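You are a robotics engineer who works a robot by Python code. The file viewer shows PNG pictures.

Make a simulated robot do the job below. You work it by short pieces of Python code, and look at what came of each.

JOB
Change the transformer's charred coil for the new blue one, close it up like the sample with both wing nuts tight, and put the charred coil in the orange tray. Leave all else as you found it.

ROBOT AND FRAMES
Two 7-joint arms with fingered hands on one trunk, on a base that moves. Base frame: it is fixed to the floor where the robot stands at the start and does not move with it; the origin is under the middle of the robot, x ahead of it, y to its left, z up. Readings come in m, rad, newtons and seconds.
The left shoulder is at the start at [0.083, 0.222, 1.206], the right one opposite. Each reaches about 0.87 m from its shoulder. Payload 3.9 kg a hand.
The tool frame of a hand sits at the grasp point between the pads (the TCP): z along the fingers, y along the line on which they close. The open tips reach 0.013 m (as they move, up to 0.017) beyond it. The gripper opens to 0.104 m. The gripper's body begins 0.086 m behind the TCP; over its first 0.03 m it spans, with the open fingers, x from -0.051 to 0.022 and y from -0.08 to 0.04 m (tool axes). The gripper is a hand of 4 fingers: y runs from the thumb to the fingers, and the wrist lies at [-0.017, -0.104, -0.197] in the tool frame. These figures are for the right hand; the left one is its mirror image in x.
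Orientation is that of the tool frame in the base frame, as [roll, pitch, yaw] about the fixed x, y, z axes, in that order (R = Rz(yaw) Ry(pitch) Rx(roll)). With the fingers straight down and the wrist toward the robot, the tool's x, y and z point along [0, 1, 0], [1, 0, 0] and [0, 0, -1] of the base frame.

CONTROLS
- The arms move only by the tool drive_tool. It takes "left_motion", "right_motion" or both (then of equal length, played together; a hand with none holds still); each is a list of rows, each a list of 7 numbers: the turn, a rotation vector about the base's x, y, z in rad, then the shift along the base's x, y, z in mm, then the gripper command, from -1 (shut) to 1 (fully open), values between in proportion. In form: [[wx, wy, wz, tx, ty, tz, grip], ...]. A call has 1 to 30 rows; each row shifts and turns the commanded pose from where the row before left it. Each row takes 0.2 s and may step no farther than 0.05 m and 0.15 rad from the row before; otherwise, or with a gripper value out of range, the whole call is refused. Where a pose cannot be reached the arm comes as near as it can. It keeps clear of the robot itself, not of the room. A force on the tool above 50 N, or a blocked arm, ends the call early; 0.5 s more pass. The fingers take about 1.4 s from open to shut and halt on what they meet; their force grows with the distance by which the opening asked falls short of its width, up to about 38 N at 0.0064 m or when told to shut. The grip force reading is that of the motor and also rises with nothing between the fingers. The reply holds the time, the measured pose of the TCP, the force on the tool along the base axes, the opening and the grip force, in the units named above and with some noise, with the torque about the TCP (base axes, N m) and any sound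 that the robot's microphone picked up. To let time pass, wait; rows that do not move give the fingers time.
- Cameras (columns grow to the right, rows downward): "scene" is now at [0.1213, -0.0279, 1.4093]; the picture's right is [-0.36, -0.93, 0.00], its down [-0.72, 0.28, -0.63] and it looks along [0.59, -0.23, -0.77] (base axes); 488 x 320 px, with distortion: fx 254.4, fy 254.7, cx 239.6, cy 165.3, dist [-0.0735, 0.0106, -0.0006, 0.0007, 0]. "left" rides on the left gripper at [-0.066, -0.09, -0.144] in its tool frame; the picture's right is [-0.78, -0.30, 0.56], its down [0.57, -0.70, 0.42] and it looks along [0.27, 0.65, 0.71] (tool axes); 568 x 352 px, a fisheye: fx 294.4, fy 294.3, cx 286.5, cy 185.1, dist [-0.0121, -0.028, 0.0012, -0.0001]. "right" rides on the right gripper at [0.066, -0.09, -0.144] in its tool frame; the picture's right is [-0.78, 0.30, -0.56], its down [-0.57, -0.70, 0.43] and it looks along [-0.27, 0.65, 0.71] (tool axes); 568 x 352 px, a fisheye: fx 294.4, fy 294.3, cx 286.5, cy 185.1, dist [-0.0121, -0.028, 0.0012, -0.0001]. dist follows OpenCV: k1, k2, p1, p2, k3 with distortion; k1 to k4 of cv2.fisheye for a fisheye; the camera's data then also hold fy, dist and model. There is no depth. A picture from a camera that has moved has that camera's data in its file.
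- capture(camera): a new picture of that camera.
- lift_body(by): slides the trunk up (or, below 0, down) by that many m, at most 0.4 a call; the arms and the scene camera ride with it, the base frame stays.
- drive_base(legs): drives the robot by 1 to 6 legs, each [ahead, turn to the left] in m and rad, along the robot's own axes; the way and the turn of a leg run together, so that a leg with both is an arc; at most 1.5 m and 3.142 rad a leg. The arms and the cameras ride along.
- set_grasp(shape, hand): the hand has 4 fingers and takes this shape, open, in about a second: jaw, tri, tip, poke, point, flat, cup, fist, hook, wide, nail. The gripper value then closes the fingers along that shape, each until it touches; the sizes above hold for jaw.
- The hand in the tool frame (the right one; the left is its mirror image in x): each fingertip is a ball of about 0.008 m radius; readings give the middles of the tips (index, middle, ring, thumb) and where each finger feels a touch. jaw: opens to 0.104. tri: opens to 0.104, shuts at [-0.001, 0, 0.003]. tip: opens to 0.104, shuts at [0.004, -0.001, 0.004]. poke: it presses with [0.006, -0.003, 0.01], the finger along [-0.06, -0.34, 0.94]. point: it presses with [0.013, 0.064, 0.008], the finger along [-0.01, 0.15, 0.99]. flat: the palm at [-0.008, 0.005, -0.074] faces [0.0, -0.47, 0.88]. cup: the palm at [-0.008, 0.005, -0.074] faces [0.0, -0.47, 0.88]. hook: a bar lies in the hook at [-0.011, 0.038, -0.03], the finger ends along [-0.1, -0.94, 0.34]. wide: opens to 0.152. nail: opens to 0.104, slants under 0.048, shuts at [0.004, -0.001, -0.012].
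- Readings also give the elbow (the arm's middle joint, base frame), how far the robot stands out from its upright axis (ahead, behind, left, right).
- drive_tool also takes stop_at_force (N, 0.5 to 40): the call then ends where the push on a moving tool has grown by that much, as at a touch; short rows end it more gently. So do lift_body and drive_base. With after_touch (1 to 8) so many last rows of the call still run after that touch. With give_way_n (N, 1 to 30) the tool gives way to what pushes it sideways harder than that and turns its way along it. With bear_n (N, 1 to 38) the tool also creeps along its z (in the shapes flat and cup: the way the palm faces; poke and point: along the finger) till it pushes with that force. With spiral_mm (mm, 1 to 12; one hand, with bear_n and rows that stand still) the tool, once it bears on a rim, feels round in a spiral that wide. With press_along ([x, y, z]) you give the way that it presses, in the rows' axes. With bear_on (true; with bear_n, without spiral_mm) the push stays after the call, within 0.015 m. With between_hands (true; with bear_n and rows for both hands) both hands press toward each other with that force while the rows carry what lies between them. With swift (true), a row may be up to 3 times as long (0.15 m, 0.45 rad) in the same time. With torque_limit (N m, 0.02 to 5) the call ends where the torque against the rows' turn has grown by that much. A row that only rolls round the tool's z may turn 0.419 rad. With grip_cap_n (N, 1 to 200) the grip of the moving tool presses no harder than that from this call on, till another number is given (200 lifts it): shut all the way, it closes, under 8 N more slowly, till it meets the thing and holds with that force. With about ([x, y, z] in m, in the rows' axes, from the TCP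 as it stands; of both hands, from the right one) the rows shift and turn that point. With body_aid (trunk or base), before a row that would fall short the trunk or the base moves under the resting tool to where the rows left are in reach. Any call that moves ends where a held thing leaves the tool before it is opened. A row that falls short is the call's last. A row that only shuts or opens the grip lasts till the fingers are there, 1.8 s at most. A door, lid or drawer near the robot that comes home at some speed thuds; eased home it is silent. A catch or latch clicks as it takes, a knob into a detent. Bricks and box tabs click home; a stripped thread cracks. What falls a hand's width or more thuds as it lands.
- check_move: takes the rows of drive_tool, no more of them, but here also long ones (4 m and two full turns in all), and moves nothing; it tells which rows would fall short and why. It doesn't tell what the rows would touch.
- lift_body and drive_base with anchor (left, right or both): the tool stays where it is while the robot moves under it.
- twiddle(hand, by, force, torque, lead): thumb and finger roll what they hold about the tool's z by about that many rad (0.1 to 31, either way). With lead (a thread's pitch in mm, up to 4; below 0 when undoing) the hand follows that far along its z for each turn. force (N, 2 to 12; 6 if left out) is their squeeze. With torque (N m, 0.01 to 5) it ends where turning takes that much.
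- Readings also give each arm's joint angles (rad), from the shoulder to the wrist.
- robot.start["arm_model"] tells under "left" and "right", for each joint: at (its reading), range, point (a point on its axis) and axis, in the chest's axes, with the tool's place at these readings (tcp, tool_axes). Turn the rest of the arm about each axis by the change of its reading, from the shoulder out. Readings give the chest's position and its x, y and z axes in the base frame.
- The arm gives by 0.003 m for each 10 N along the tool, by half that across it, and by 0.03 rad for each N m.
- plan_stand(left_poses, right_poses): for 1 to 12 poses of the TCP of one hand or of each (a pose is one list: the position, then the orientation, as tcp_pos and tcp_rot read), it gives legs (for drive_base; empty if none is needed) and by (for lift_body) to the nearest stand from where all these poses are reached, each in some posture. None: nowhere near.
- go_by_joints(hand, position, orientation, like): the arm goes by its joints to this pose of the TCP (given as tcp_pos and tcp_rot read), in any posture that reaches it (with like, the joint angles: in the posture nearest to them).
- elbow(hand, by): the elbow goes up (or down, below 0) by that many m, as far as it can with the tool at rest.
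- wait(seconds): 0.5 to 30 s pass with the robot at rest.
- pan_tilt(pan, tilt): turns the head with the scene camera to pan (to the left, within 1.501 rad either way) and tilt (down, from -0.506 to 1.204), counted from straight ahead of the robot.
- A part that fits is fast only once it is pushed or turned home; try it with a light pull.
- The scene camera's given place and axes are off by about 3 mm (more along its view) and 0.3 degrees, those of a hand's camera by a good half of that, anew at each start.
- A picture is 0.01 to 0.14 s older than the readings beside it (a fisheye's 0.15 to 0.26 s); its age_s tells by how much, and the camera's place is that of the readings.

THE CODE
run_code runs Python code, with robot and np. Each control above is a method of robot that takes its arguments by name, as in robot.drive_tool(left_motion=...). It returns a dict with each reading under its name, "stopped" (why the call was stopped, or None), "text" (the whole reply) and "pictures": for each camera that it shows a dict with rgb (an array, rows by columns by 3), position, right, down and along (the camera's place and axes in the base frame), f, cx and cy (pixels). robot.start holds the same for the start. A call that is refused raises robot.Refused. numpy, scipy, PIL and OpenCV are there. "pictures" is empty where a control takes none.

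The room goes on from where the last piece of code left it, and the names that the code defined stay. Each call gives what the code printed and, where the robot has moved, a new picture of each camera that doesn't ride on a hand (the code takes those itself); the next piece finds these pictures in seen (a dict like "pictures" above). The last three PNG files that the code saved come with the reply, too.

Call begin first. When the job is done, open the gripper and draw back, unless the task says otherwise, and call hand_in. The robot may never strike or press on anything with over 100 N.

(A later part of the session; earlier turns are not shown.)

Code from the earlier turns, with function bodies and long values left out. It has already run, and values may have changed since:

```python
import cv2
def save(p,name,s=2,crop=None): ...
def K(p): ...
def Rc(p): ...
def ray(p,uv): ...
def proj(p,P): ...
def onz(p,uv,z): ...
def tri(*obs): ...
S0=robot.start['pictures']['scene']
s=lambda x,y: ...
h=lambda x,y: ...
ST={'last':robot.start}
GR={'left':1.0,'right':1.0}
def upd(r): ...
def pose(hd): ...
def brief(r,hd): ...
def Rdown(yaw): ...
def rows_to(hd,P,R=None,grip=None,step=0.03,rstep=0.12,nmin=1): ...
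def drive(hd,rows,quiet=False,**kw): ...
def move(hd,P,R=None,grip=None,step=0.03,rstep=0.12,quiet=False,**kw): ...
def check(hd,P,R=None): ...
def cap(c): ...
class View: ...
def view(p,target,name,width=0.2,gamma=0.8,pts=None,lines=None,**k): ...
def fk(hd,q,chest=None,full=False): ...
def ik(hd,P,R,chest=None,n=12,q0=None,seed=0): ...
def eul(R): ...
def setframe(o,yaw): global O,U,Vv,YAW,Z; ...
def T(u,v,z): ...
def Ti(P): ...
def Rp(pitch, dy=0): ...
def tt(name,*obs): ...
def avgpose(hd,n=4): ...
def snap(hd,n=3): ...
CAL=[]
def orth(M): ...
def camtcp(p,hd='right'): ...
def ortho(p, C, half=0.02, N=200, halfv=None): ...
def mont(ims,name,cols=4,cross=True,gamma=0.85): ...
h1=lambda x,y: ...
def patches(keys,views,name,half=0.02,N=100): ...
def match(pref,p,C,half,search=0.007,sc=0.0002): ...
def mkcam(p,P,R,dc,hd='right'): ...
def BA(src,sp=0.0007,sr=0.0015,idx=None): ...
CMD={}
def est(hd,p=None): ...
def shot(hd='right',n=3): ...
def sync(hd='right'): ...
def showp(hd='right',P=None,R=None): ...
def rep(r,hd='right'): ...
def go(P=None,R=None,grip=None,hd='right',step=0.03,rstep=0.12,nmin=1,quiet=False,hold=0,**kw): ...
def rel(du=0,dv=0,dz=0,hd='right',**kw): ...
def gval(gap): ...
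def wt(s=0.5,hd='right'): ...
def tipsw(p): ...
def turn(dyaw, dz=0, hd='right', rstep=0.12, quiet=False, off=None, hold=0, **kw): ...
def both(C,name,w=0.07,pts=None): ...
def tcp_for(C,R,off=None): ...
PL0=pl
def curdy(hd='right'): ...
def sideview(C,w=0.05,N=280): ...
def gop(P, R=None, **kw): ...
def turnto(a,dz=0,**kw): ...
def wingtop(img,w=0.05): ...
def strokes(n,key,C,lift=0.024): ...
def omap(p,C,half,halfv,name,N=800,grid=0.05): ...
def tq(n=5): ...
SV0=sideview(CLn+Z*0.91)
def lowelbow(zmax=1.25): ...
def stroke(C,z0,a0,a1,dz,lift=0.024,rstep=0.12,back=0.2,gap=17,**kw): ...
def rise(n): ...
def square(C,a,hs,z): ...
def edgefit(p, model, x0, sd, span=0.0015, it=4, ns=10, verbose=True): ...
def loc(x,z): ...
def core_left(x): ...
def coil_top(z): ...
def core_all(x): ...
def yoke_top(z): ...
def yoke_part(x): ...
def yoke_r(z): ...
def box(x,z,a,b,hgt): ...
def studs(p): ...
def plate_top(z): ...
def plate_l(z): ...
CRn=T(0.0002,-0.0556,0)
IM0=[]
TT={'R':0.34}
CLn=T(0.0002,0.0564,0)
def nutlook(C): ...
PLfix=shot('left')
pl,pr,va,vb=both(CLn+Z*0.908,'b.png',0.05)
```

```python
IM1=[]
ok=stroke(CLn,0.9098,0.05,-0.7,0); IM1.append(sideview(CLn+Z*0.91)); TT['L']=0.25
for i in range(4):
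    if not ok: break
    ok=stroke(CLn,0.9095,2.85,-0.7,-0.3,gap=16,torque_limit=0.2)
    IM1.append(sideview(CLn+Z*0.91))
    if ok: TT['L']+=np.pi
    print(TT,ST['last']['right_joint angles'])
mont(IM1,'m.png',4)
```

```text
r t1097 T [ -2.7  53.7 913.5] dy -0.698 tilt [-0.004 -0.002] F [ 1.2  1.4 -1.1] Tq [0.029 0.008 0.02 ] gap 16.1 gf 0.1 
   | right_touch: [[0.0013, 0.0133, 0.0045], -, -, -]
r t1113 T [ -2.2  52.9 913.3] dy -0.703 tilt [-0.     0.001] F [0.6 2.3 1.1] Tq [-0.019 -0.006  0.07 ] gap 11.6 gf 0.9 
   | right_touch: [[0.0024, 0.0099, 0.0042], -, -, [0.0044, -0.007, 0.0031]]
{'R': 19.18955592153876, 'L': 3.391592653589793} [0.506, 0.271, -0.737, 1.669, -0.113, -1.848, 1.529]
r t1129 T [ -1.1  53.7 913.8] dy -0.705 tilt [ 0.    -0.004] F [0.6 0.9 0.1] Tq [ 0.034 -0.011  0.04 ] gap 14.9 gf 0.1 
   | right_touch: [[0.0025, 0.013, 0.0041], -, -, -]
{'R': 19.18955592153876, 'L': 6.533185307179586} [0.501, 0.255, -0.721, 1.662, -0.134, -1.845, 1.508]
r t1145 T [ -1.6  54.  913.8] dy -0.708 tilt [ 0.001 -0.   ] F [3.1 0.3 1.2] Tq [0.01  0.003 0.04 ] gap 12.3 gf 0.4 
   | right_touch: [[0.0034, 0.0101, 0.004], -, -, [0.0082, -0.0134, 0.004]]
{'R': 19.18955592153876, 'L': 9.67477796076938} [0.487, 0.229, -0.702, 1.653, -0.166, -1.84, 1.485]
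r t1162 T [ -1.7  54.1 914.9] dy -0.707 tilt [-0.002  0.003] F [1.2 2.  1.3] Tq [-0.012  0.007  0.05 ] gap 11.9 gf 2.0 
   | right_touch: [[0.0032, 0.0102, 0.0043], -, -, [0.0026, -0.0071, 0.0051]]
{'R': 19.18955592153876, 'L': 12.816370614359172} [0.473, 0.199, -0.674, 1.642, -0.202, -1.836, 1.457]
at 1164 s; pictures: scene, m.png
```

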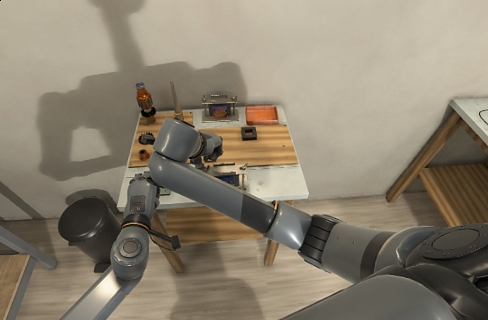

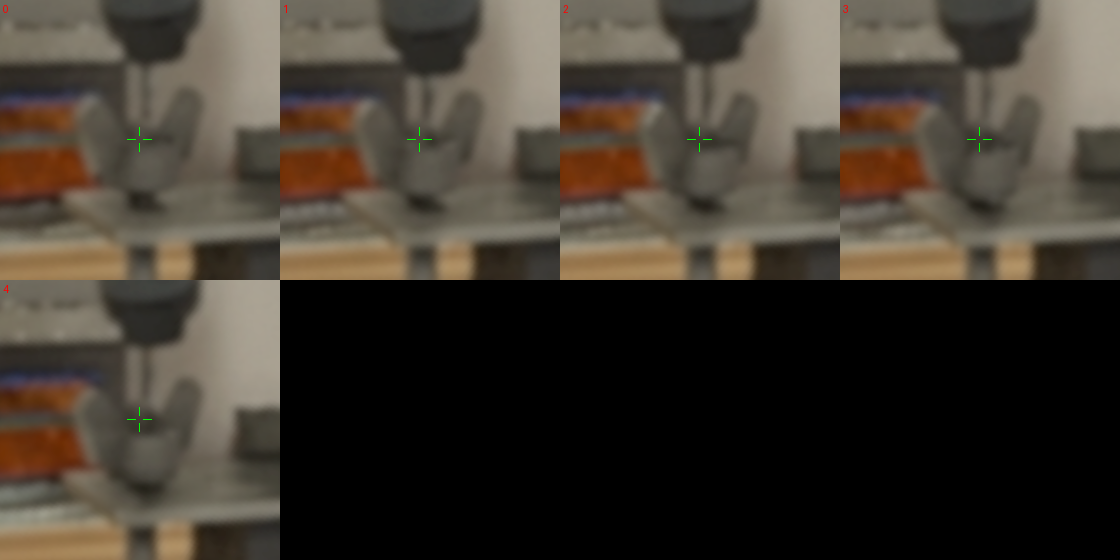

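```python
def lowelbow(zmax=1.25):
    r=ST['last']; z=r['right_elbow'][2]
    if z>zmax or z<1.14:
        r=upd(robot.elbow(hand='right',by=float(1.19-z))); sync()
for i in range(2):
    ok=stroke(CLn,0.9092,2.85,-0.7,-0.3,gap=16,torque_limit=0.2)
    IM1.append(sideview(CLn+Z*0.91))
    if not ok: break
    TT['L']+=np.pi; print(TT,ST['last']['right_joint angles'])
def down(C,z0,a0,gap=16,lift=0.024):
    assert Ti(CMD['right'][0])[2]>z0+0.0035+0.017
    GR['right']=gval(gap)
    if (curdy()-1.0)*(a0-1.0)<0:
        turnto(1.0,rstep=0.15,quiet=True); lowelbow(1.22)
    turnto(a0,rstep=0.15,quiet=True)
    gop(tcp_for(C+Z*(z0+lift),Rp(0,a0)),Rp(0,a0),quiet=True)
    r=go(tcp_for(C+Z*z0,Rp(0,a0)),step=0.005,stop_at_force=3,quiet=True)
    return not r['stopped']
def up(C,z0,back=0.2,gap=20,lift=0.024):
    GR['right']=gval(gap)
    turnto(curdy()+back,quiet=True)
    gop(tcp_for(C+Z*(z0+lift),CMD['right'][1]),step=0.008,quiet=True)
def creep(a1,da=0.2,lim=0.09,n=2):
    while curdy()>a1+1e-3:
        r=turnto(max(a1,curdy()-da),quiet=True,rstep=0.06,torque_limit=0.2); t=tq(n)
        tc=[None if a is None else tuple(np.round(np.array(a)*1000).astype(int).tolist()) for a in (t[4] or [])]
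        print('%.2f tq %.3f'%(curdy(),t[0]),np.round(t[1],1),'gf %.1f gap %.1f'%(t[2],t[3]*1000),[a for a in tc if a])
        if t[0]>lim or r['stopped'] or np.linalg.norm(t[1])>10: return True
    return False
if ok and down(CLn,0.909,2.85):
    hit=creep(-0.7,0.3)
    IM1.append(sideview(CLn+Z*0.91))
mont(IM1[-4:],'m.png',4)
```

```text
r t1180 T [ -1.2  52.4 914.2] dy -0.697 tilt [-0.     0.006] F [1.  2.3 1.1] Tq [0.007 0.012 0.04 ] gap 8.9 gf 0.9 
   | right_touch: [[0.0026, 0.0091, 0.0034], -, -, [0.0026, -0.0077, 0.0056]]
{'R': 19.18955592153876, 'L': 15.957963267948966} [0.728, 0.555, -1.023, 1.758, 0.286, -1.827, 1.836]
r t1196 T [ -1.2  51.8 914. ] dy -0.696 tilt [-0.004  0.003] F [0.8 3.4 1.4] Tq [-0.01  -0.003  0.04 ] gap 11.3 gf 0.8 
   | right_touch: [[0.0035, 0.0093, 0.0041], -, -, [0.0031, -0.0083, 0.0066]]
{'R': 19.18955592153876, 'L': 19.09955592153876} [0.707, 0.538, -0.998, 1.752, 0.26, -1.833, 1.812]
2.55 tq -0.010 [ 0.1 -0.  -0. ] gf 0.1 gap 15.7 []
2.25 tq 0.030 [ 1.6  0.6 -0. ] gf 0.1 gap 15.6 [(7, -14, 3)]
1.95 tq 0.045 [ 1.9 -0.1  0.2] gf 0.1 gap 14.5 [(7, -14, 2)]
1.65 tq 0.015 [ 1.9 -0.7 -0.3] gf 0.2 gap 15.1 [(7, -13, 3)]
1.35 tq 0.025 [ 0.7 -1.2  0.3] gf 0.1 gap 17.3 [(7, -14, 3)]
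1.05 tq 0.030 [-0.4 -1.   2.3] gf 1.3 gap 14.4 [(6, 9, 7)]
0.75 tq 0.045 [ 0.2  0.7 -0. ] gf 0.1 gap 16.6 [(2, 12, 4), (6, -15, 3)]
0.45 tq 0.025 [-0.1  0.8 -0. ] gf 0.1 gap 18.0 [(2, 13, 5), (7, -14, 3)]
0.15 tq 0.030 [0.1 1.2 0.5] gf 0.0 gap 15.6 [(2, 12, 3), (9, -14, 2)]
-0.15 tq 0.015 [ 0.6  1.2 -0.4] gf 0.1 gap 16.9 [(1, 12, 4)]
-0.45 tq 0.045 [-0.6  0.3  0.2] gf 0.1 gap 16.6 [(2, 13, 4), (7, -15, 4)]
-0.70 tq 0.045 [-0.6  0.   0.3] gf 0.1 gap 12.9 [(2, 13, 4), (7, -14, 2)]
at 1235 s; pictures: scene, m.png
```

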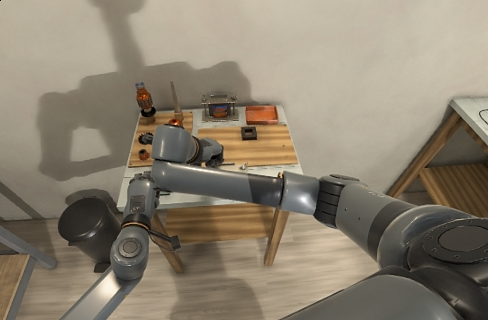

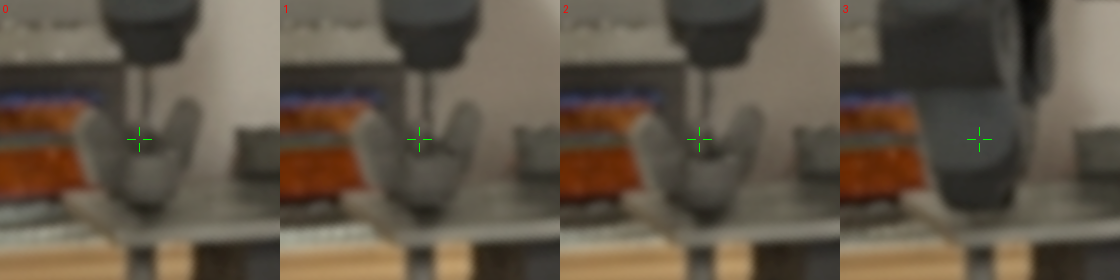

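```python
TT['L']+=np.pi
up(CLn,0.909)
IM1.append(sideview(CLn+Z*0.91))
if down(CLn,0.9088,2.85):
    turnto(2.4,quiet=True)
    hit=creep(-0.7,0.2,lim=0.075,n=3)
pl,pr,va,vb=both(CLn+Z*0.908,'b.png',0.06)
```

```text
2.20 tq 0.030 [ 1.8  0.7 -0.1] gf 0.1 gap 18.0 [(7, -15, 2)]
2.00 tq 0.017 [ 1.2  0.3 -0.3] gf 0.0 gap 16.1 [(7, -14, 4)]
1.80 tq 0.003 [1.3 0.9 1.3] gf 1.1 gap 14.9 [(6, 7, 7), (6, -11, 2)]
1.60 tq 0.043 [ 1.2 -0.8  0.8] gf 0.9 gap 10.6 [(5, 7, 7), (5, -12, 3)]
1.40 tq 0.003 [-0.  -0.3  0.3] gf 0.6 gap 10.6 [(3, 8, 6), (6, -12, 3)]
1.20 tq 0.023 [-0.3 -0.2  0. ] gf 0.8 gap 10.6 [(3, 10, 4), (6, -12, 2)]
1.00 tq 0.037 [-1.   1.6  0.4] gf 0.8 gap 10.1 [(3, 10, 4), (7, -10, 4)]
0.80 tq 0.023 [-1.1  1.9  0.7] gf 1.1 gap 10.1 [(4, 11, 5), (6, -10, 4)]
0.60 tq 0.000 [-0.7  1.3 -0.1] gf 0.2 gap 17.4 [(2, 13, 4)]
0.40 tq 0.047 [0.4 1.  0.3] gf 0.1 gap 17.1 [(2, 13, 4), (8, -14, 3)]
0.20 tq 0.037 [-0.1  1.7  0.1] gf 0.1 gap 15.6 [(2, 13, 4), (8, -14, 3)]
0.00 tq 0.017 [0.4 1.7 0.4] gf 0.1 gap 13.5 [(2, 14, 4), (8, -14, 2)]
-0.20 tq 0.030 [-0.   1.4  0.2] gf 0.1 gap 15.3 [(2, 13, 5), (8, -15, 2)]
-0.40 tq 0.063 [ 1.1  1.6 -0.6] gf 0.1 gap 15.2 [(2, 13, 5), (7, -14, 2)]
-0.60 tq 0.047 [2.  0.2 0.4] gf 0.0 gap 15.4 [(3, 13, 4), (7, -15, 2)]
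-0.70 tq 0.067 [0.7 0.5 0.3] gf 0.1 gap 16.1 [(2, 14, 4), (7, -14, 3)]
at 1289 s; pictures: scene, b.png
```

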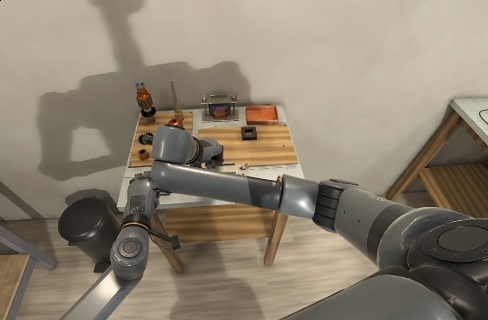

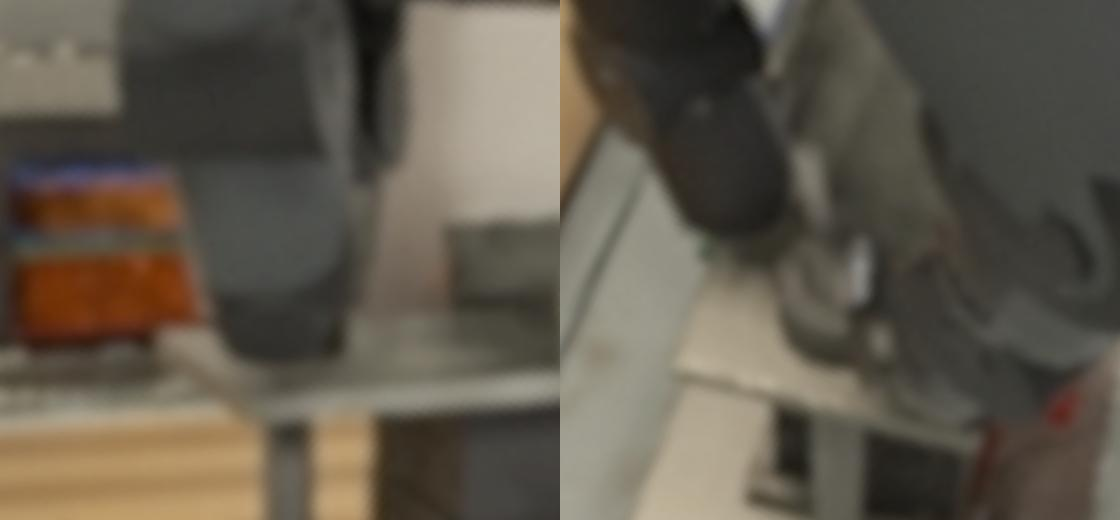

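```python
TT['L']+=np.pi
up(CLn,0.909); IM1.append(sideview(CLn+Z*0.91)); PLL=PLfix
rel(dz=10,quiet=True)
go(tcp_for(CRn+Z*0.943,CMD['right'][1]),step=0.02,quiet=True)
go(T(-0.04,0.125,0.915),hd='left',step=0.02,quiet=True); PLfix=shot('left')
ok=stroke(CRn,0.909,2.85,-0.7,-0.3,gap=16,torque_limit=0.2)
IM0.append(sideview(CRn+Z*0.91))
if ok:
    TT['R']+=np.pi
    if down(CRn,0.9088,2.85):
        turnto(2.4,quiet=True)
        hit=creep(-0.7,0.3,lim=0.075,n=3)
print(TT)
pl,pr,va,vb=both(CRn+Z*0.908,'b.png',0.06)
mont([IM1[-1],IM0[-1]],'m.png')
```

```text
r t1310 T [ -0.6 -60.5 914.3] dy -0.700 tilt [-0.001  0.006] F [1.2 1.7 1.3] Tq [ 0.012 -0.007  0.06 ] gap 14.6 gf 1.2 
   | right_touch: [[0.0027, 0.0083, 0.0032], -, -, [0.0032, -0.0079, 0.0073]]
2.10 tq 0.037 [2.2 0.6 0.4] gf 0.1 gap 16.7 [(6, -15, 3)]
1.80 tq 0.040 [ 2.3 -0.1 -0.1] gf 0.0 gap 16.1 [(7, -14, 3)]
1.50 tq 0.033 [ 1.2 -1.1 -0.2] gf 0.0 gap 18.0 [(2, 12, 3), (7, -15, 2)]
1.20 tq 0.033 [-0.3 -0.1  0.5] gf 1.7 gap 15.4 [(2, 11, 4), (5, -13, 2)]
0.90 tq 0.047 [-0.4  0.4  0.1] gf 1.6 gap 14.2 [(2, 11, 4), (5, -14, 2)]
0.60 tq 0.077 [-1.4  2.1  0.9] gf 1.0 gap 15.1 [(3, 13, 4), (6, -14, 2)]
{'R': 22.33114857512855, 'L': 25.382741228718345}
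at 1340 s; pictures: scene, b.png, m.png
```

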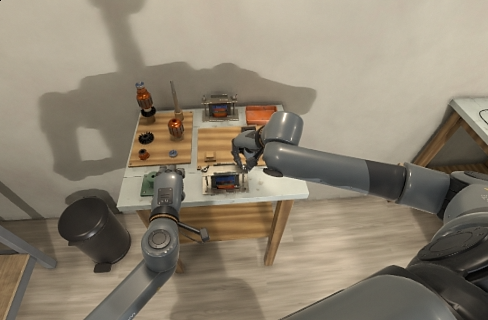

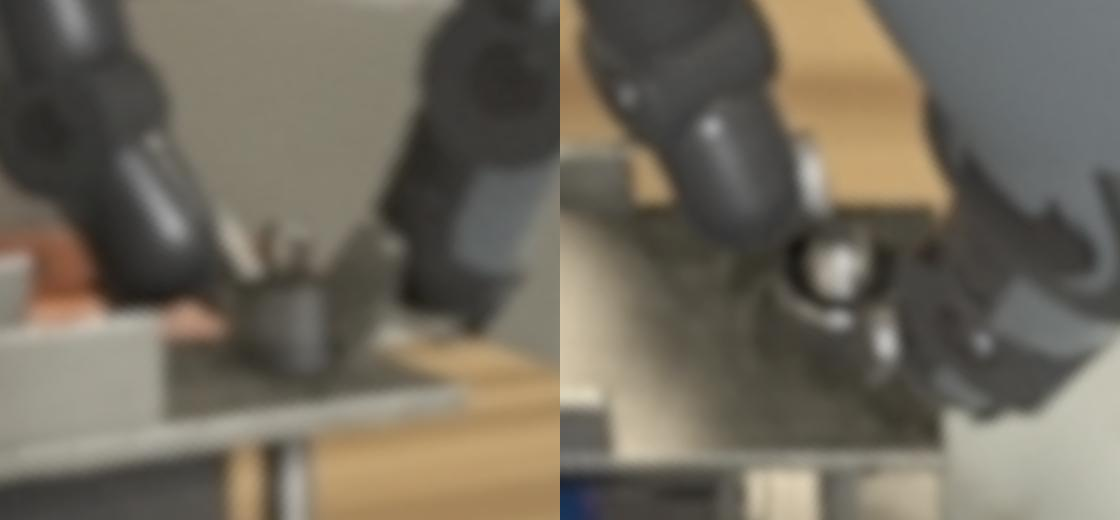

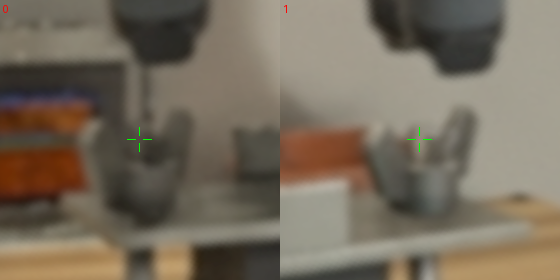

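```python
hit=creep(-0.7,0.1,lim=0.14,n=5)
pl,pr,va,vb=both(CRn+Z*0.908,'b.png',0.06)
```

```text
0.50 tq 0.086 [-2.   2.7  0.1] gf 0.6 gap 15.1 [(3, 13, 4), (6, -15, 2)]
0.40 tq 0.096 [-2.   2.8  0.5] gf 0.8 gap 15.1 [(3, 13, 4), (6, -15, 3)]
0.30 tq 0.088 [-1.8  3.8  0.1] gf 0.9 gap 15.1 [(3, 13, 4), (6, -14, 2)]
0.20 tq 0.094 [-1.   3.3  0.1] gf 0.8 gap 15.1 [(4, 12, 4), (6, -15, 2)]
0.10 tq 0.122 [-0.6  3.   0.2] gf 0.9 gap 15.1 [(3, 13, 4), (5, -15, 2)]
-0.00 tq 0.120 [ 0.5  4.5 -0.2] gf 0.7 gap 15.1 [(3, 13, 4), (5, -15, 3)]
-0.10 tq 0.140 [-0.2  3.6 -0.1] gf 0.8 gap 15.1 [(3, 13, 4), (5, -16, 3)]
-0.20 tq 0.154 [0.  4.8 0.5] gf 0.9 gap 15.1 [(3, 14, 4), (5, -16, 3)]
at 1367 s; pictures: scene, b.png
```

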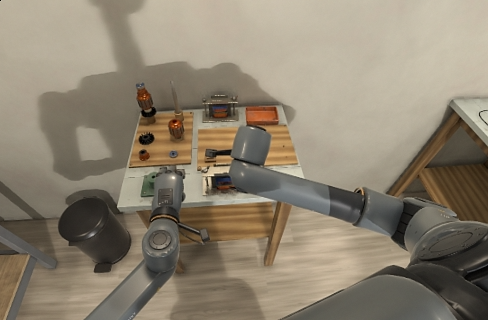

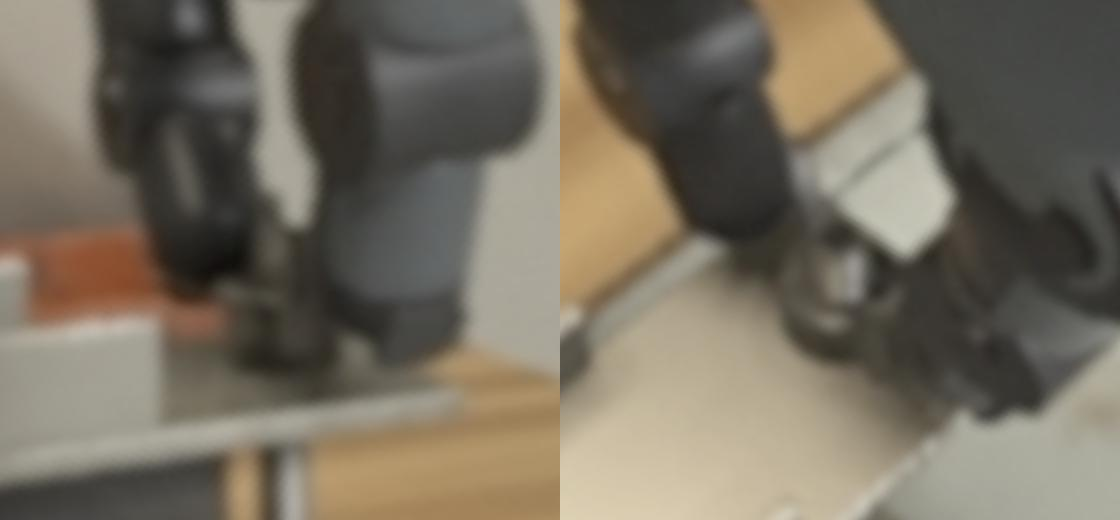

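```python
hit=creep(-0.75,0.08,lim=0.26,n=5)
pl,pr,va,vb=both(CRn+Z*0.908,'b.png',0.06)
```

```text
-0.28 tq 0.152 [ 0.3  5.  -0.1] gf 0.7 gap 15.0 [(3, 13, 3), (5, -16, 2)]
-0.36 tq 0.174 [0.9 4.9 0.9] gf 0.7 gap 15.1 [(3, 13, 4), (4, -16, 3)]
-0.44 tq 0.172 [1.5 5.1 0.2] gf 1.1 gap 15.1 [(3, 14, 4), (5, -16, 3)]
-0.52 tq 0.218 [2.3 5.7 0.1] gf 0.5 gap 15.1 [(3, 14, 4), (4, -15, 3)]
-0.60 tq 0.208 [1.9 5.2 0.1] gf 0.7 gap 15.1 [(3, 14, 4), (4, -16, 3)]
-0.68 tq 0.214 [1.9 5.  0.1] gf 0.8 gap 15.0 [(4, 13, 4), (4, -17, 3)]
-0.75 tq 0.244 [2.5 4.8 0.3] gf 1.2 gap 15.0 [(2, 13, 4), (2, -17, 2)]
at 1391 s; pictures: scene, b.png
```

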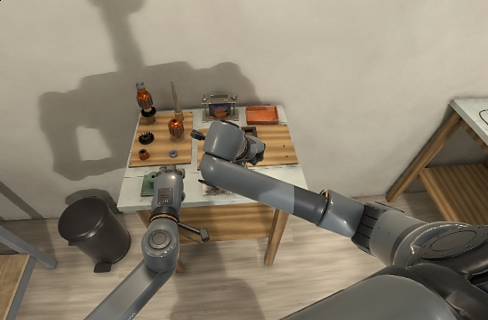

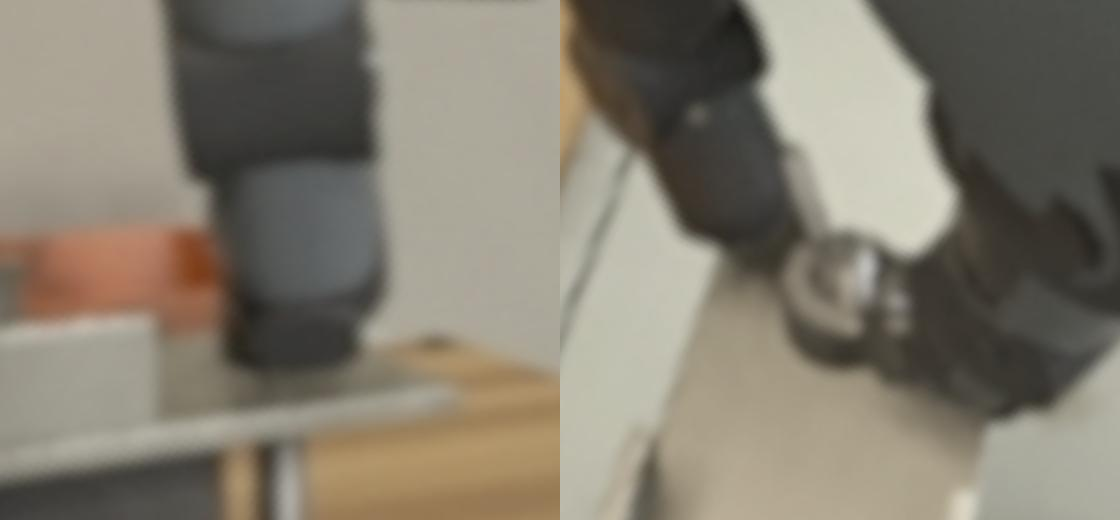

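```python
turnto(-0.45,quiet=True,rstep=0.08)
GR['right']=gval(19); turnto(0.3,quiet=True); go(grip=gval(17),hold=1,quiet=True)
pr=shot(); mont([ortho(pr,CRn+Z*0.914,0.02,400)],'m0.png',gamma=0.6)
turnto(1.3,quiet=True,rstep=0.08,torque_limit=0.1)
ims=[]
for i in range(12):
    r=turnto(curdy()+0.05,quiet=True); t=tq(4)
    tc=[None if a is None else tuple(np.round(np.array(a)*1000).astype(int).tolist()) for a in (t[4] or [])]
    print('%.2f tq %.3f'%(curdy(),t[0]),np.round(t[1],1),'gf %.1f gap %.1f'%(t[2],t[3]*1000),[a for a in tc if a])
    ims.append(sideview(CRn+Z*0.91))
    if t[0]<-0.17: break
mont(ims,'m.png',4)
```

```text
1.35 tq -0.000 [ 0.1 -0.1 -0. ] gf 0.1 gap 17.9 []
1.40 tq -0.023 [0.3 0.1 0.1] gf 0.1 gap 17.2 [(14, 10, 4)]
1.45 tq -0.022 [1.2 1.3 0.4] gf 0.0 gap 16.8 [(12, 12, 4)]
1.50 tq -0.037 [ 1.4  1.8 -0.2] gf 0.1 gap 16.7 [(12, 11, 4)]
1.55 tq -0.070 [2.3 1.6 0.1] gf 0.1 gap 15.5 [(12, 12, 4), (-4, -12, 4)]
1.60 tq -0.120 [ 3.1  2.2 -0.4] gf 0.1 gap 16.9 [(12, 13, 5), (-5, -12, 4)]
1.65 tq -0.208 [4.  2.6 0.1] gf 0.1 gap 15.7 [(12, 12, 4), (-5, -11, 2)]
at 1421 s; pictures: scene, m0.png, m.png
```

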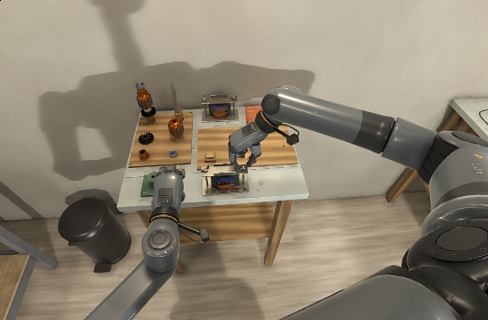

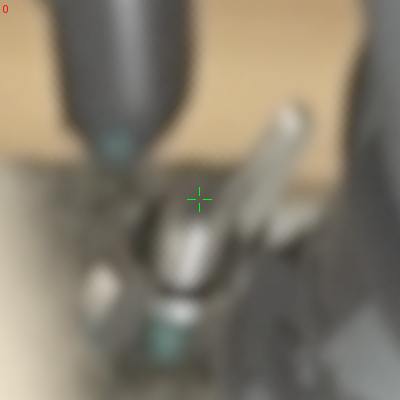

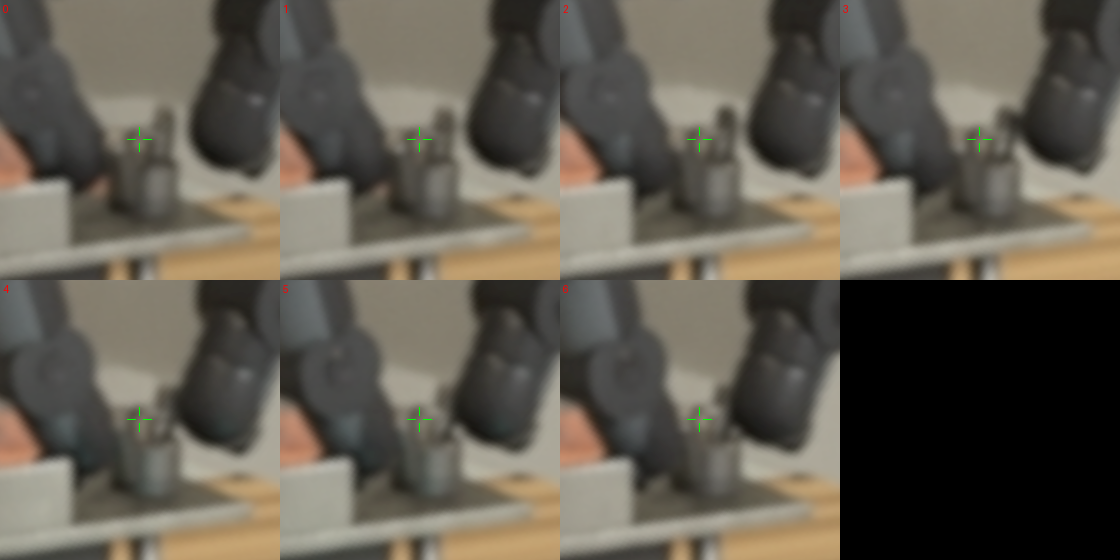

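```python
turnto(1.2,quiet=True,rstep=0.06)
go(grip=gval(20),hold=1,quiet=True)
gop(tcp_for(CRn+Z*0.943,CMD['right'][1]),step=0.008,quiet=True)
IM0.append(sideview(CRn+Z*0.91))
go(T(-0.05,0.19,0.905),hd='left',step=0.02,quiet=True); PLR=PLfix; PLfix=shot('left')
go(tcp_for(CLn+Z*0.943,CMD['right'][1]),step=0.02,quiet=True)
IM1.append(sideview(CLn+Z*0.91))
if down(CLn,0.9088,2.85):
    turnto(2.5,quiet=True)
    hit=creep(0.0,0.12,lim=0.215,n=5)
IM1.append(sideview(CLn+Z*0.91))
mont([IM0[-1],IM1[-2],IM1[-1]],'m.png')
```

```text
2.38 tq 0.066 [2.8 2.5 0.7] gf 3.2 gap 15.6 [(2, 11, 3), (3, -13, 1)]
2.26 tq 0.094 [2.1 2.1 0.2] gf 1.8 gap 15.5 [(2, 12, 3), (3, -14, 2)]
2.14 tq 0.110 [0.9 2.4 1. ] gf 1.0 gap 15.6 [(2, 12, 2), (4, -14, 3)]
2.02 tq 0.128 [0.9 2.4 0.8] gf 0.6 gap 15.6 [(2, 12, 4), (3, -14, 2)]
1.90 tq 0.124 [1.  2.2 0.4] gf 1.1 gap 15.6 [(1, 13, 4), (3, -14, 2)]
1.78 tq 0.152 [-0.2  0.8  1. ] gf 0.8 gap 15.6 [(3, 13, 4), (3, -14, 2)]
1.66 tq 0.154 [0.3 2.  0.5] gf 0.8 gap 15.6 [(3, 13, 5), (4, -13, 2)]
1.54 tq 0.150 [-0.1  0.4  0.5] gf 0.9 gap 15.6 [(3, 13, 4), (3, -15, 2)]
1.42 tq 0.156 [-2.6  1.4  1.9] gf 0.9 gap 15.7 [(4, 14, 4), (3, -15, 1)]
1.30 tq 0.158 [-0.1  1.8  0.6] gf 0.8 gap 15.6 [(3, 14, 4), (2, -13, 2)]
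1.18 tq 0.196 [-2.   2.2  1.7] gf 0.8 gap 15.7 [(3, 14, 4), (2, -14, 1)]
1.06 tq 0.188 [-2.3  2.6  0.2] gf 0.7 gap 15.7 [(3, 13, 4), (3, -14, 2)]
0.94 tq 0.210 [-1.4  2.3  0.6] gf 0.8 gap 15.7 [(3, 14, 4), (3, -15, 2)]
0.82 tq 0.226 [-1.8  4.2  0.2] gf 0.9 gap 15.7 [(3, 14, 4), (4, -14, 2)]
at 1482 s; pictures: scene, m.png
```

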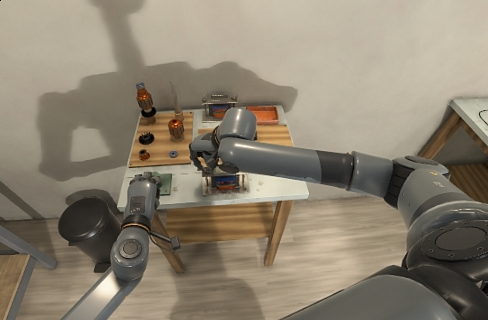

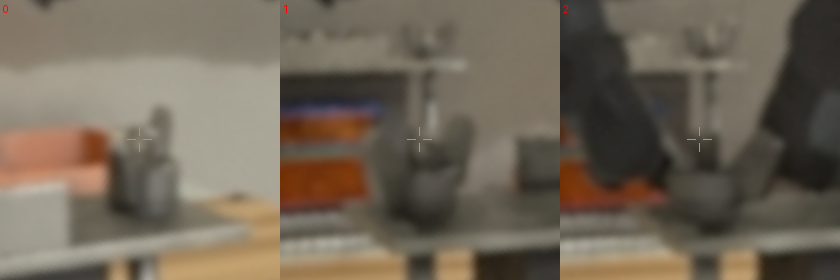

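```python
turnto(curdy()+0.3,quiet=True,rstep=0.08)
go(grip=gval(20),hold=1,quiet=True)
gop(tcp_for(CLn+Z*0.95,CMD['right'][1]),step=0.008,quiet=True)
go(T(0.0,-0.09,0.96),Rp(0,-0.3),quiet=True); pa=shot()
go(T(-0.04,0.135,0.895),hd='left',step=0.02,quiet=True); pl=shot('left',n=5)
view(pl,T(0,0,0.875),'v.png',0.17,gamma=0.7)
mont([ortho(pa,T(0,0,0.8975),0.035,420,0.085)],'m.png',1)
go(T(0.0,-0.15,0.97),Rp(0.35),grip=-0.9,quiet=True)
go(T(0.0,-0.145,0.885),Rp(0.75),stop_at_force=5,quiet=True); pb=shot(n=5)
view(pb,T(0,0,0.875),'v2.png',0.17,gamma=0.7)
```

```text
r t1484 T [  3.5  54.2 913.8] dy 1.113 tilt [-0.006 -0.003] F [-0.3  0.1  0.1] Tq [-0.023 -0.028  0.   ] gap 16.8 gf 0.0 STOP: stopped in row 4 (right hand): the held thing left the tool; the commanded pose is now the measured one
   | right_touch: [[0.0015, 0.0128, 0.0044], -, -, -]
   | stopped in row 4 (right hand): the held thing left the tool; the commanded pose is now the measured one
at 1497 s; pictures: scene, v.png, m.png, v2.png
```

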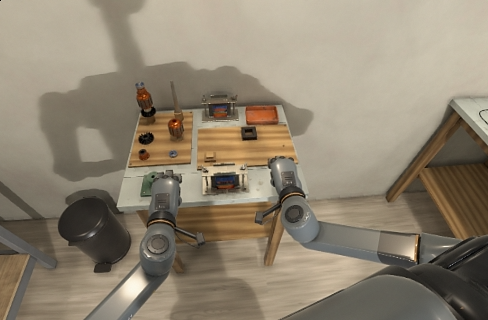

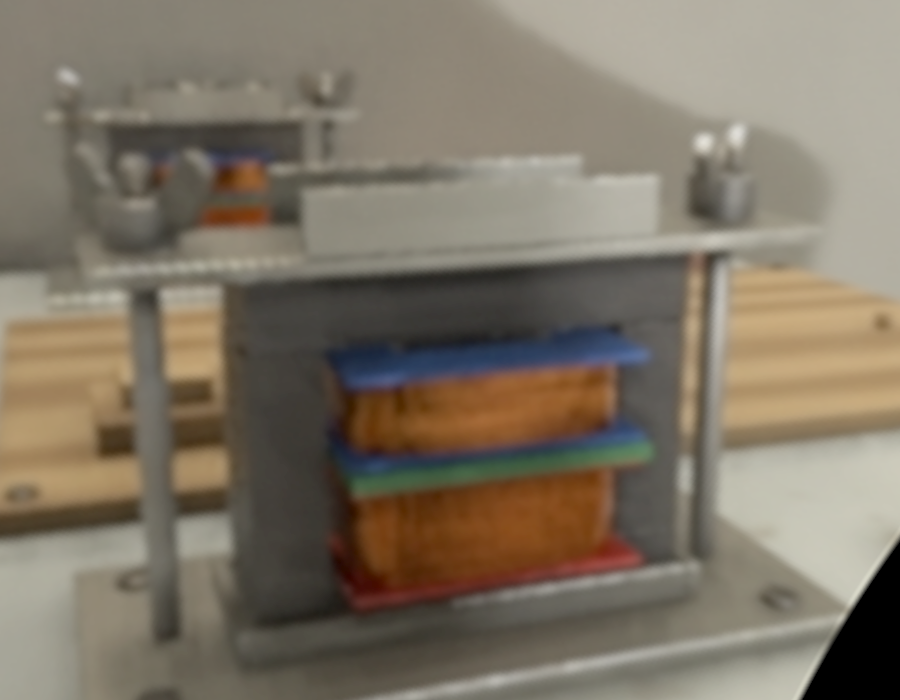

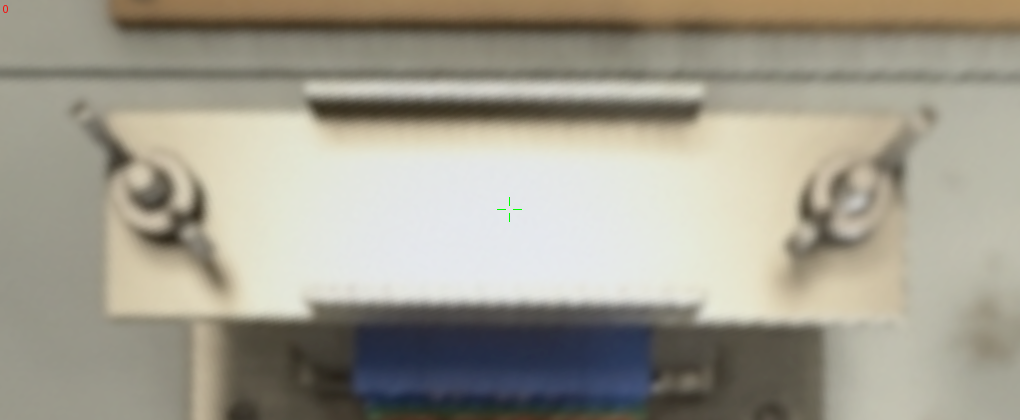

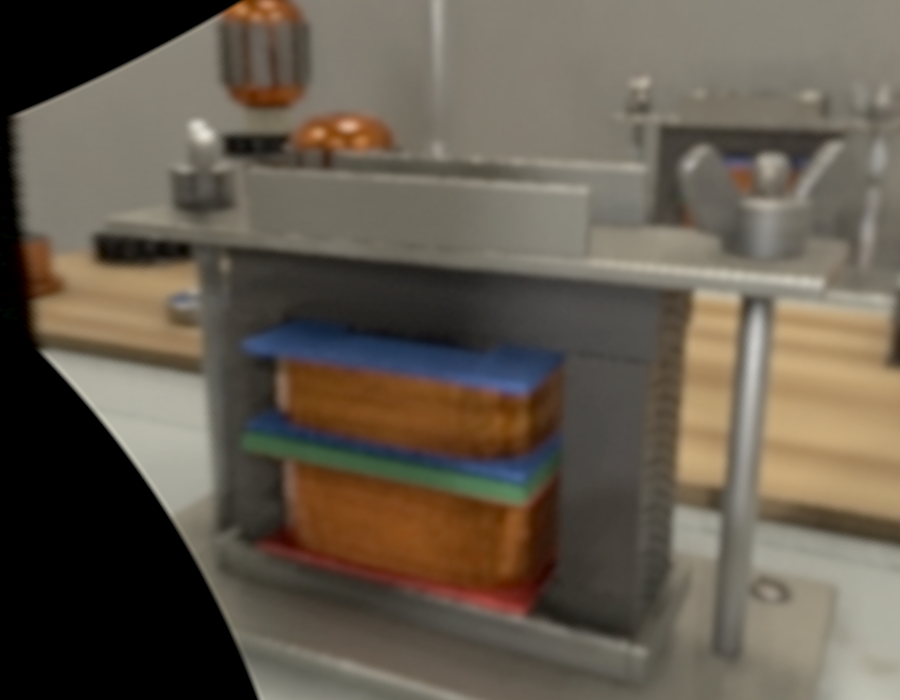

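```python
go(T(0.0,-0.17,0.97),Rp(0.35),quiet=True)
go(T(-0.04,0.125,0.915),hd='left',step=0.02,quiet=True); q=shot('left',n=5)
a=[View(PL0,CRn+Z*0.905,0.05,W=400,H=400).img,View(q,CRn+Z*0.905,0.05,W=400,H=400).img]
go(T(-0.055,0.18,0.915),hd='left',step=0.02,quiet=True); q=shot('left',n=5)
a+=[cv2.resize(SV0,(400,400),interpolation=cv2.INTER_CUBIC),View(q,T(0,0.0562,0.91),0.05,W=400,H=400).img]
mont(a,'m.png',2,gamma=0.6)
for adv in (0.08,0.12,0.16):
    for cz in (1.17,1.27):
        ch=(adv*U+np.array([0,0,cz]),np.eye(3))
        print(adv,cz,[(round(o[0],2),np.round(o[1],2)) for dy in (1.57,) for o in ik('right',T(0.3065,-0.16,0.838),Rp(0,dy),chest=ch,q0=np.array([0.8,1.0,-0.9,1.5,1.6,-1.1,-0.7]),n=1)])
```

```text
0.08 1.17 []
0.08 1.27 []
0.12 1.17 []
0.12 1.27 []
0.16 1.17 [(np.float64(0.64), array([ 0.91,  0.86, -0.64,  0.86,  1.74, -1.37, -1.32]))]
0.16 1.27 []
at 1501 s; pictures: scene, m.png
```

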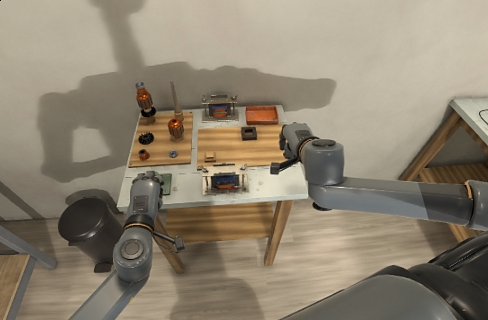

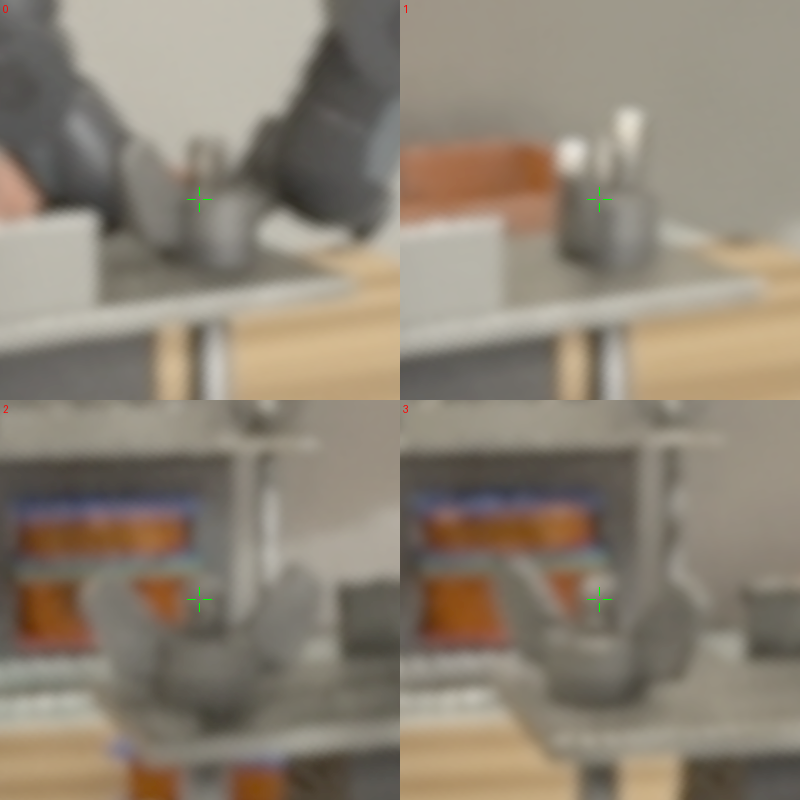

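```python
go(T(-0.10,0.24,1.0),Rp(0.6),hd='left',step=0.025,quiet=True)
check('left',[0.38,0.30,1.0],Rp(0.5,0.5))
go([0.38,0.30,1.0],Rp(0.5,0.5),hd='left',step=0.03)
go(T(-0.02,-0.19,1.06),Rp(0.2),step=0.025)
r=upd(robot.pan_tilt(pan=-0.2,tilt=1.2)); sc=cap('scene'); save(sc,'s.png',2)
btn=tri((CAL[3],(38,171)),(CAL[4],(131,146))); print('button',btn)
zb=btn[0][2]
for uv in ((22,115),(30,170),(55,208),(85,215),(140,170),(150,148),(120,95)): print(uv,onz(CAL[4],uv,zb-0.01))
print('legs on floor',Ti(onz(S0,(270,262),0)),Ti(onz(S0,(178,269),0)))
print(robot.plan_stand(right_poses=[[*map(float,T(0.3065,-0.16,0.838)),*eul(Rp(0,1.5))],[*map(float,T(0.21,-0.098,0.842)),*eul(Rp(0,0))]]))
```

```text
left hand would fall short: row 6 (row 6: joint 4 at its end (1 is at the shoulder); short by 0.03 m and 0.07 rad; another posture of the arm reaches the last pose; with body_aid the robot looks for a place from which the rows are in reach)
left fingertips at the last pose, as now bent (base frame): [[0.392, 0.295, 1.001], [0.388, 0.314, 1.001], [0.383, 0.332, 1.004], [0.372, 0.299, 0.992]]
l t1504 T [-274.1  371.9  999.1] dy 0.441 tilt [0.451 0.203] F [ 0.7  0.2 -0.9] Tq [-0.03 -0.04  0.02] gap 4.8 gf 0.0 
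   | left hand out of reach, approached as far as the arm can: row 8 (row 8: joint 4 at its end (1 is at the shoulder); short by 0.005 m and 0.017 rad)
r t1506 T [ -20.4 -191.  1057.8] dy 0.002 tilt [0.202 0.002] F [-0.  -0.3  0.2] Tq [-0.012  0.007  0.02 ] gap 7.1 gf 0.1 
button (array([0.1234, 0.1428, 0.2026]), [array([-0.1,  0.1]), array([0.1, 0. ])])
(22, 115) [-0.2619 -0.1502  0.1926]
(30, 170) [-0.0323 -0.2189  0.1926]
(55, 208) [ 0.1372 -0.212   0.1926]
(85, 215) [ 0.2204 -0.1412  0.1926]
(140, 170) [0.2141 0.1145 0.1926]
(150, 148) [0.167  0.2027 0.1926]
(120, 95) [-0.102   0.2493  0.1926]
legs on floor [-0.0101 -0.2058  0.    ] [-0.0046  0.2985  0.    ]
{'stopped': None, 'text': 'legs: [[0.0, -0.244], [0.3092, 0.0], [0.0, 0.244]]\nby: -0.1', 'legs': [[0.0, -0.244], [0.3092, 0.0], [0.0, 0.244]], 'by': -0.1, 'pictures': {}}
at 1507 s; pictures: scene, s.png
```

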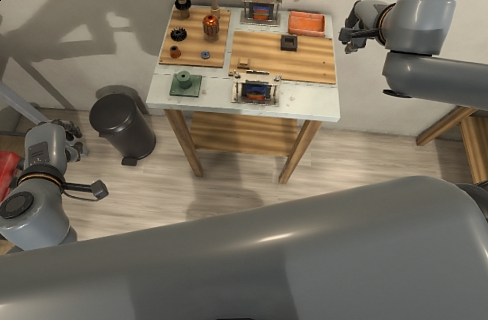

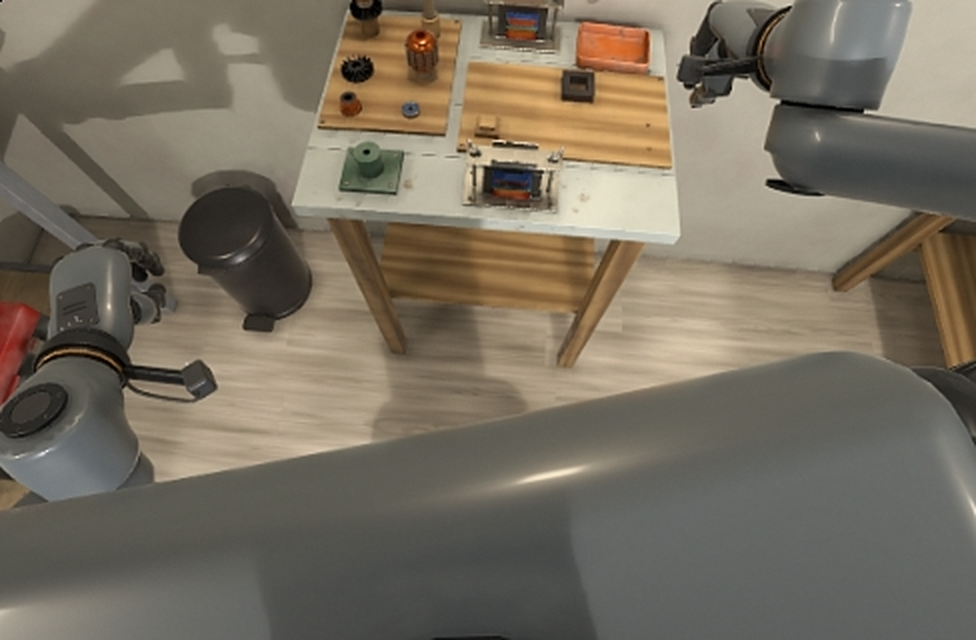

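```python
ch=(np.array([0.21,0,1.17]),np.eye(3))
print(ik('right',T(0.3065,-0.16,0.838),Rp(0,1.5),chest=ch,q0=np.array([0.8,1.0,-0.9,1.5,1.6,-1.1,-0.7]),n=1))
print(ik('right',T(0.21,-0.098,0.842),Rp(0,0),chest=ch,q0=np.array([0.6,1.0,-0.9,1.9,0.5,-1.3,1.5]),n=1))
r=upd(robot.pan_tilt(pan=-0.45,tilt=1.0))
r=upd(robot.drive_base(legs=[[0.21,0.0]],stop_at_force=15)); rep(r); print(r['robot x, y, heading'])
r=upd(robot.lift_body(by=-0.09,stop_at_force=8)); rep(r); print(r['chest position'],r['right_joint angles'],r['left_tcp_pos'])
sync(); sync('left')
p=shot(); save(p,'r.png')
```

```text
[(np.float64(0.6907782477342341), array([ 0.6516,  1.0688, -0.5194,  1.196 ,  1.7952, -1.3164, -1.2158]), array([ 0.4452, -0.4503,  1.0798]))]
[(np.float64(0.3538837007443938), array([ 0.187 ,  1.2596, -0.6138,  2.1594,  0.4556, -1.1524,  1.2749]), array([ 0.3411, -0.4907,  1.073 ]))]
r t1513 T [ 183.  -132.8 1058.2] dy -0.000 tilt [0.202 0.001] F [-0.4  0.2  0.8] Tq [0.045 0.023 0.02 ] gap 7.1 gf 0.0 
[0.2088, 0.0011, -0.006]
r t1519 T [ 183.2 -132.7  968.3] dy -0.000 tilt [0.202 0.001] F [0.1 0.1 0.7] Tq [0.014 0.025 0.   ] gap 7.1 gf 0.0 
[0.2117, 0.0001, 1.1895] [-0.403, 1.738, -0.014, 2.44, 0.422, -0.963, 1.585] [0.612, 0.2761, 0.9092]
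at 1520 s; pictures: scene, r.png
```

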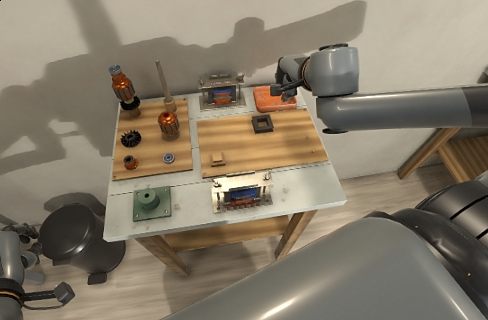

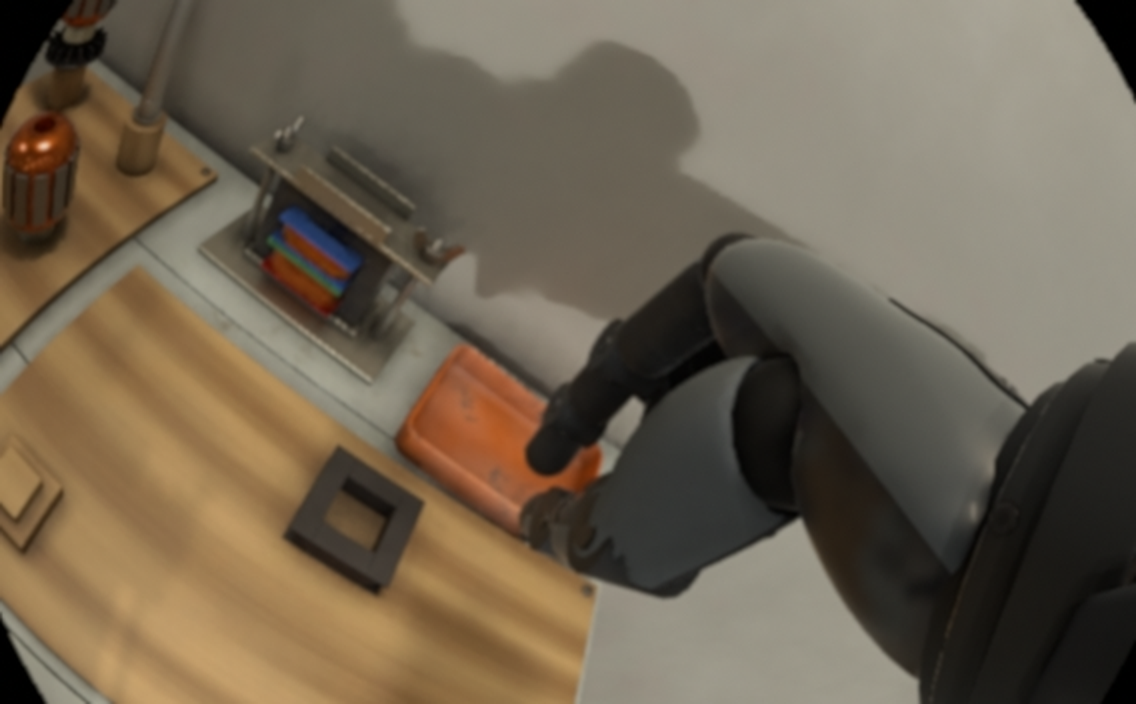

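```python
go(T(0.21,-0.13,0.94),Rp(0,0.3),step=0.02)
r=upd(robot.set_grasp(shape='tri',hand='right')); go(grip=gval(66),hold=1,quiet=True)
go(T(0.22,-0.17,0.93),Rp(0,0.7),step=0.02,quiet=True); pa=shot()
go(T(0.21,-0.098,0.90),Rp(0,1.57),step=0.02); pb=shot(); print(ST['last']['right_joint angles'])
def coil_full(z):
    def m(x): return square(T(x[0],x[1],0),x[2],0.0267,z)+square(T(x[0],x[1],0),x[2],0.0146,z)
    return m
y=edgefit(pa,coil_full(0.8435),[0.211,-0.098,0],[.005,.005,.08],span=0.003); y=edgefit(pa,coil_full(0.8435),y,[.005,.005,.08],span=0.0012)
view(pa,T(0.21,-0.098,0.84),'v.png',0.1,lines=coil_full(0.8435)(y)); view(pb,T(0.21,-0.098,0.84),'v2.png',0.1,lines=coil_full(0.8435)(y))
omap(p,T(0.32,-0.155,0.845),0.1,0.12,'m.png',N=600,grid=0.025)
```

```text
r t1521 T [ 208.9 -129.6  941.5] dy 0.297 tilt [ 0.001 -0.   ] F [-0.2  0.7 -0.4] Tq [ 0.022 -0.004 -0.01 ] gap 7.1 gf 0.1 
r t1528 T [209.  -97.3 898.7] dy 1.572 tilt [0.003 0.003] F [-0.6  0.  -0.8] Tq [-0.014 -0.025  0.03 ] gap 66.0 gf 0.1 
[0.429, 1.326, -0.464, 1.81, 1.874, -1.148, -0.939]
   fit n 74 rms px 0.38 [210.23 -97.73   0.4 ]
   fit n 79 rms px 0.34 [210.17 -97.78   3.29]
at 1528 s; pictures: scene, v.png, v2.png, m.png
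```

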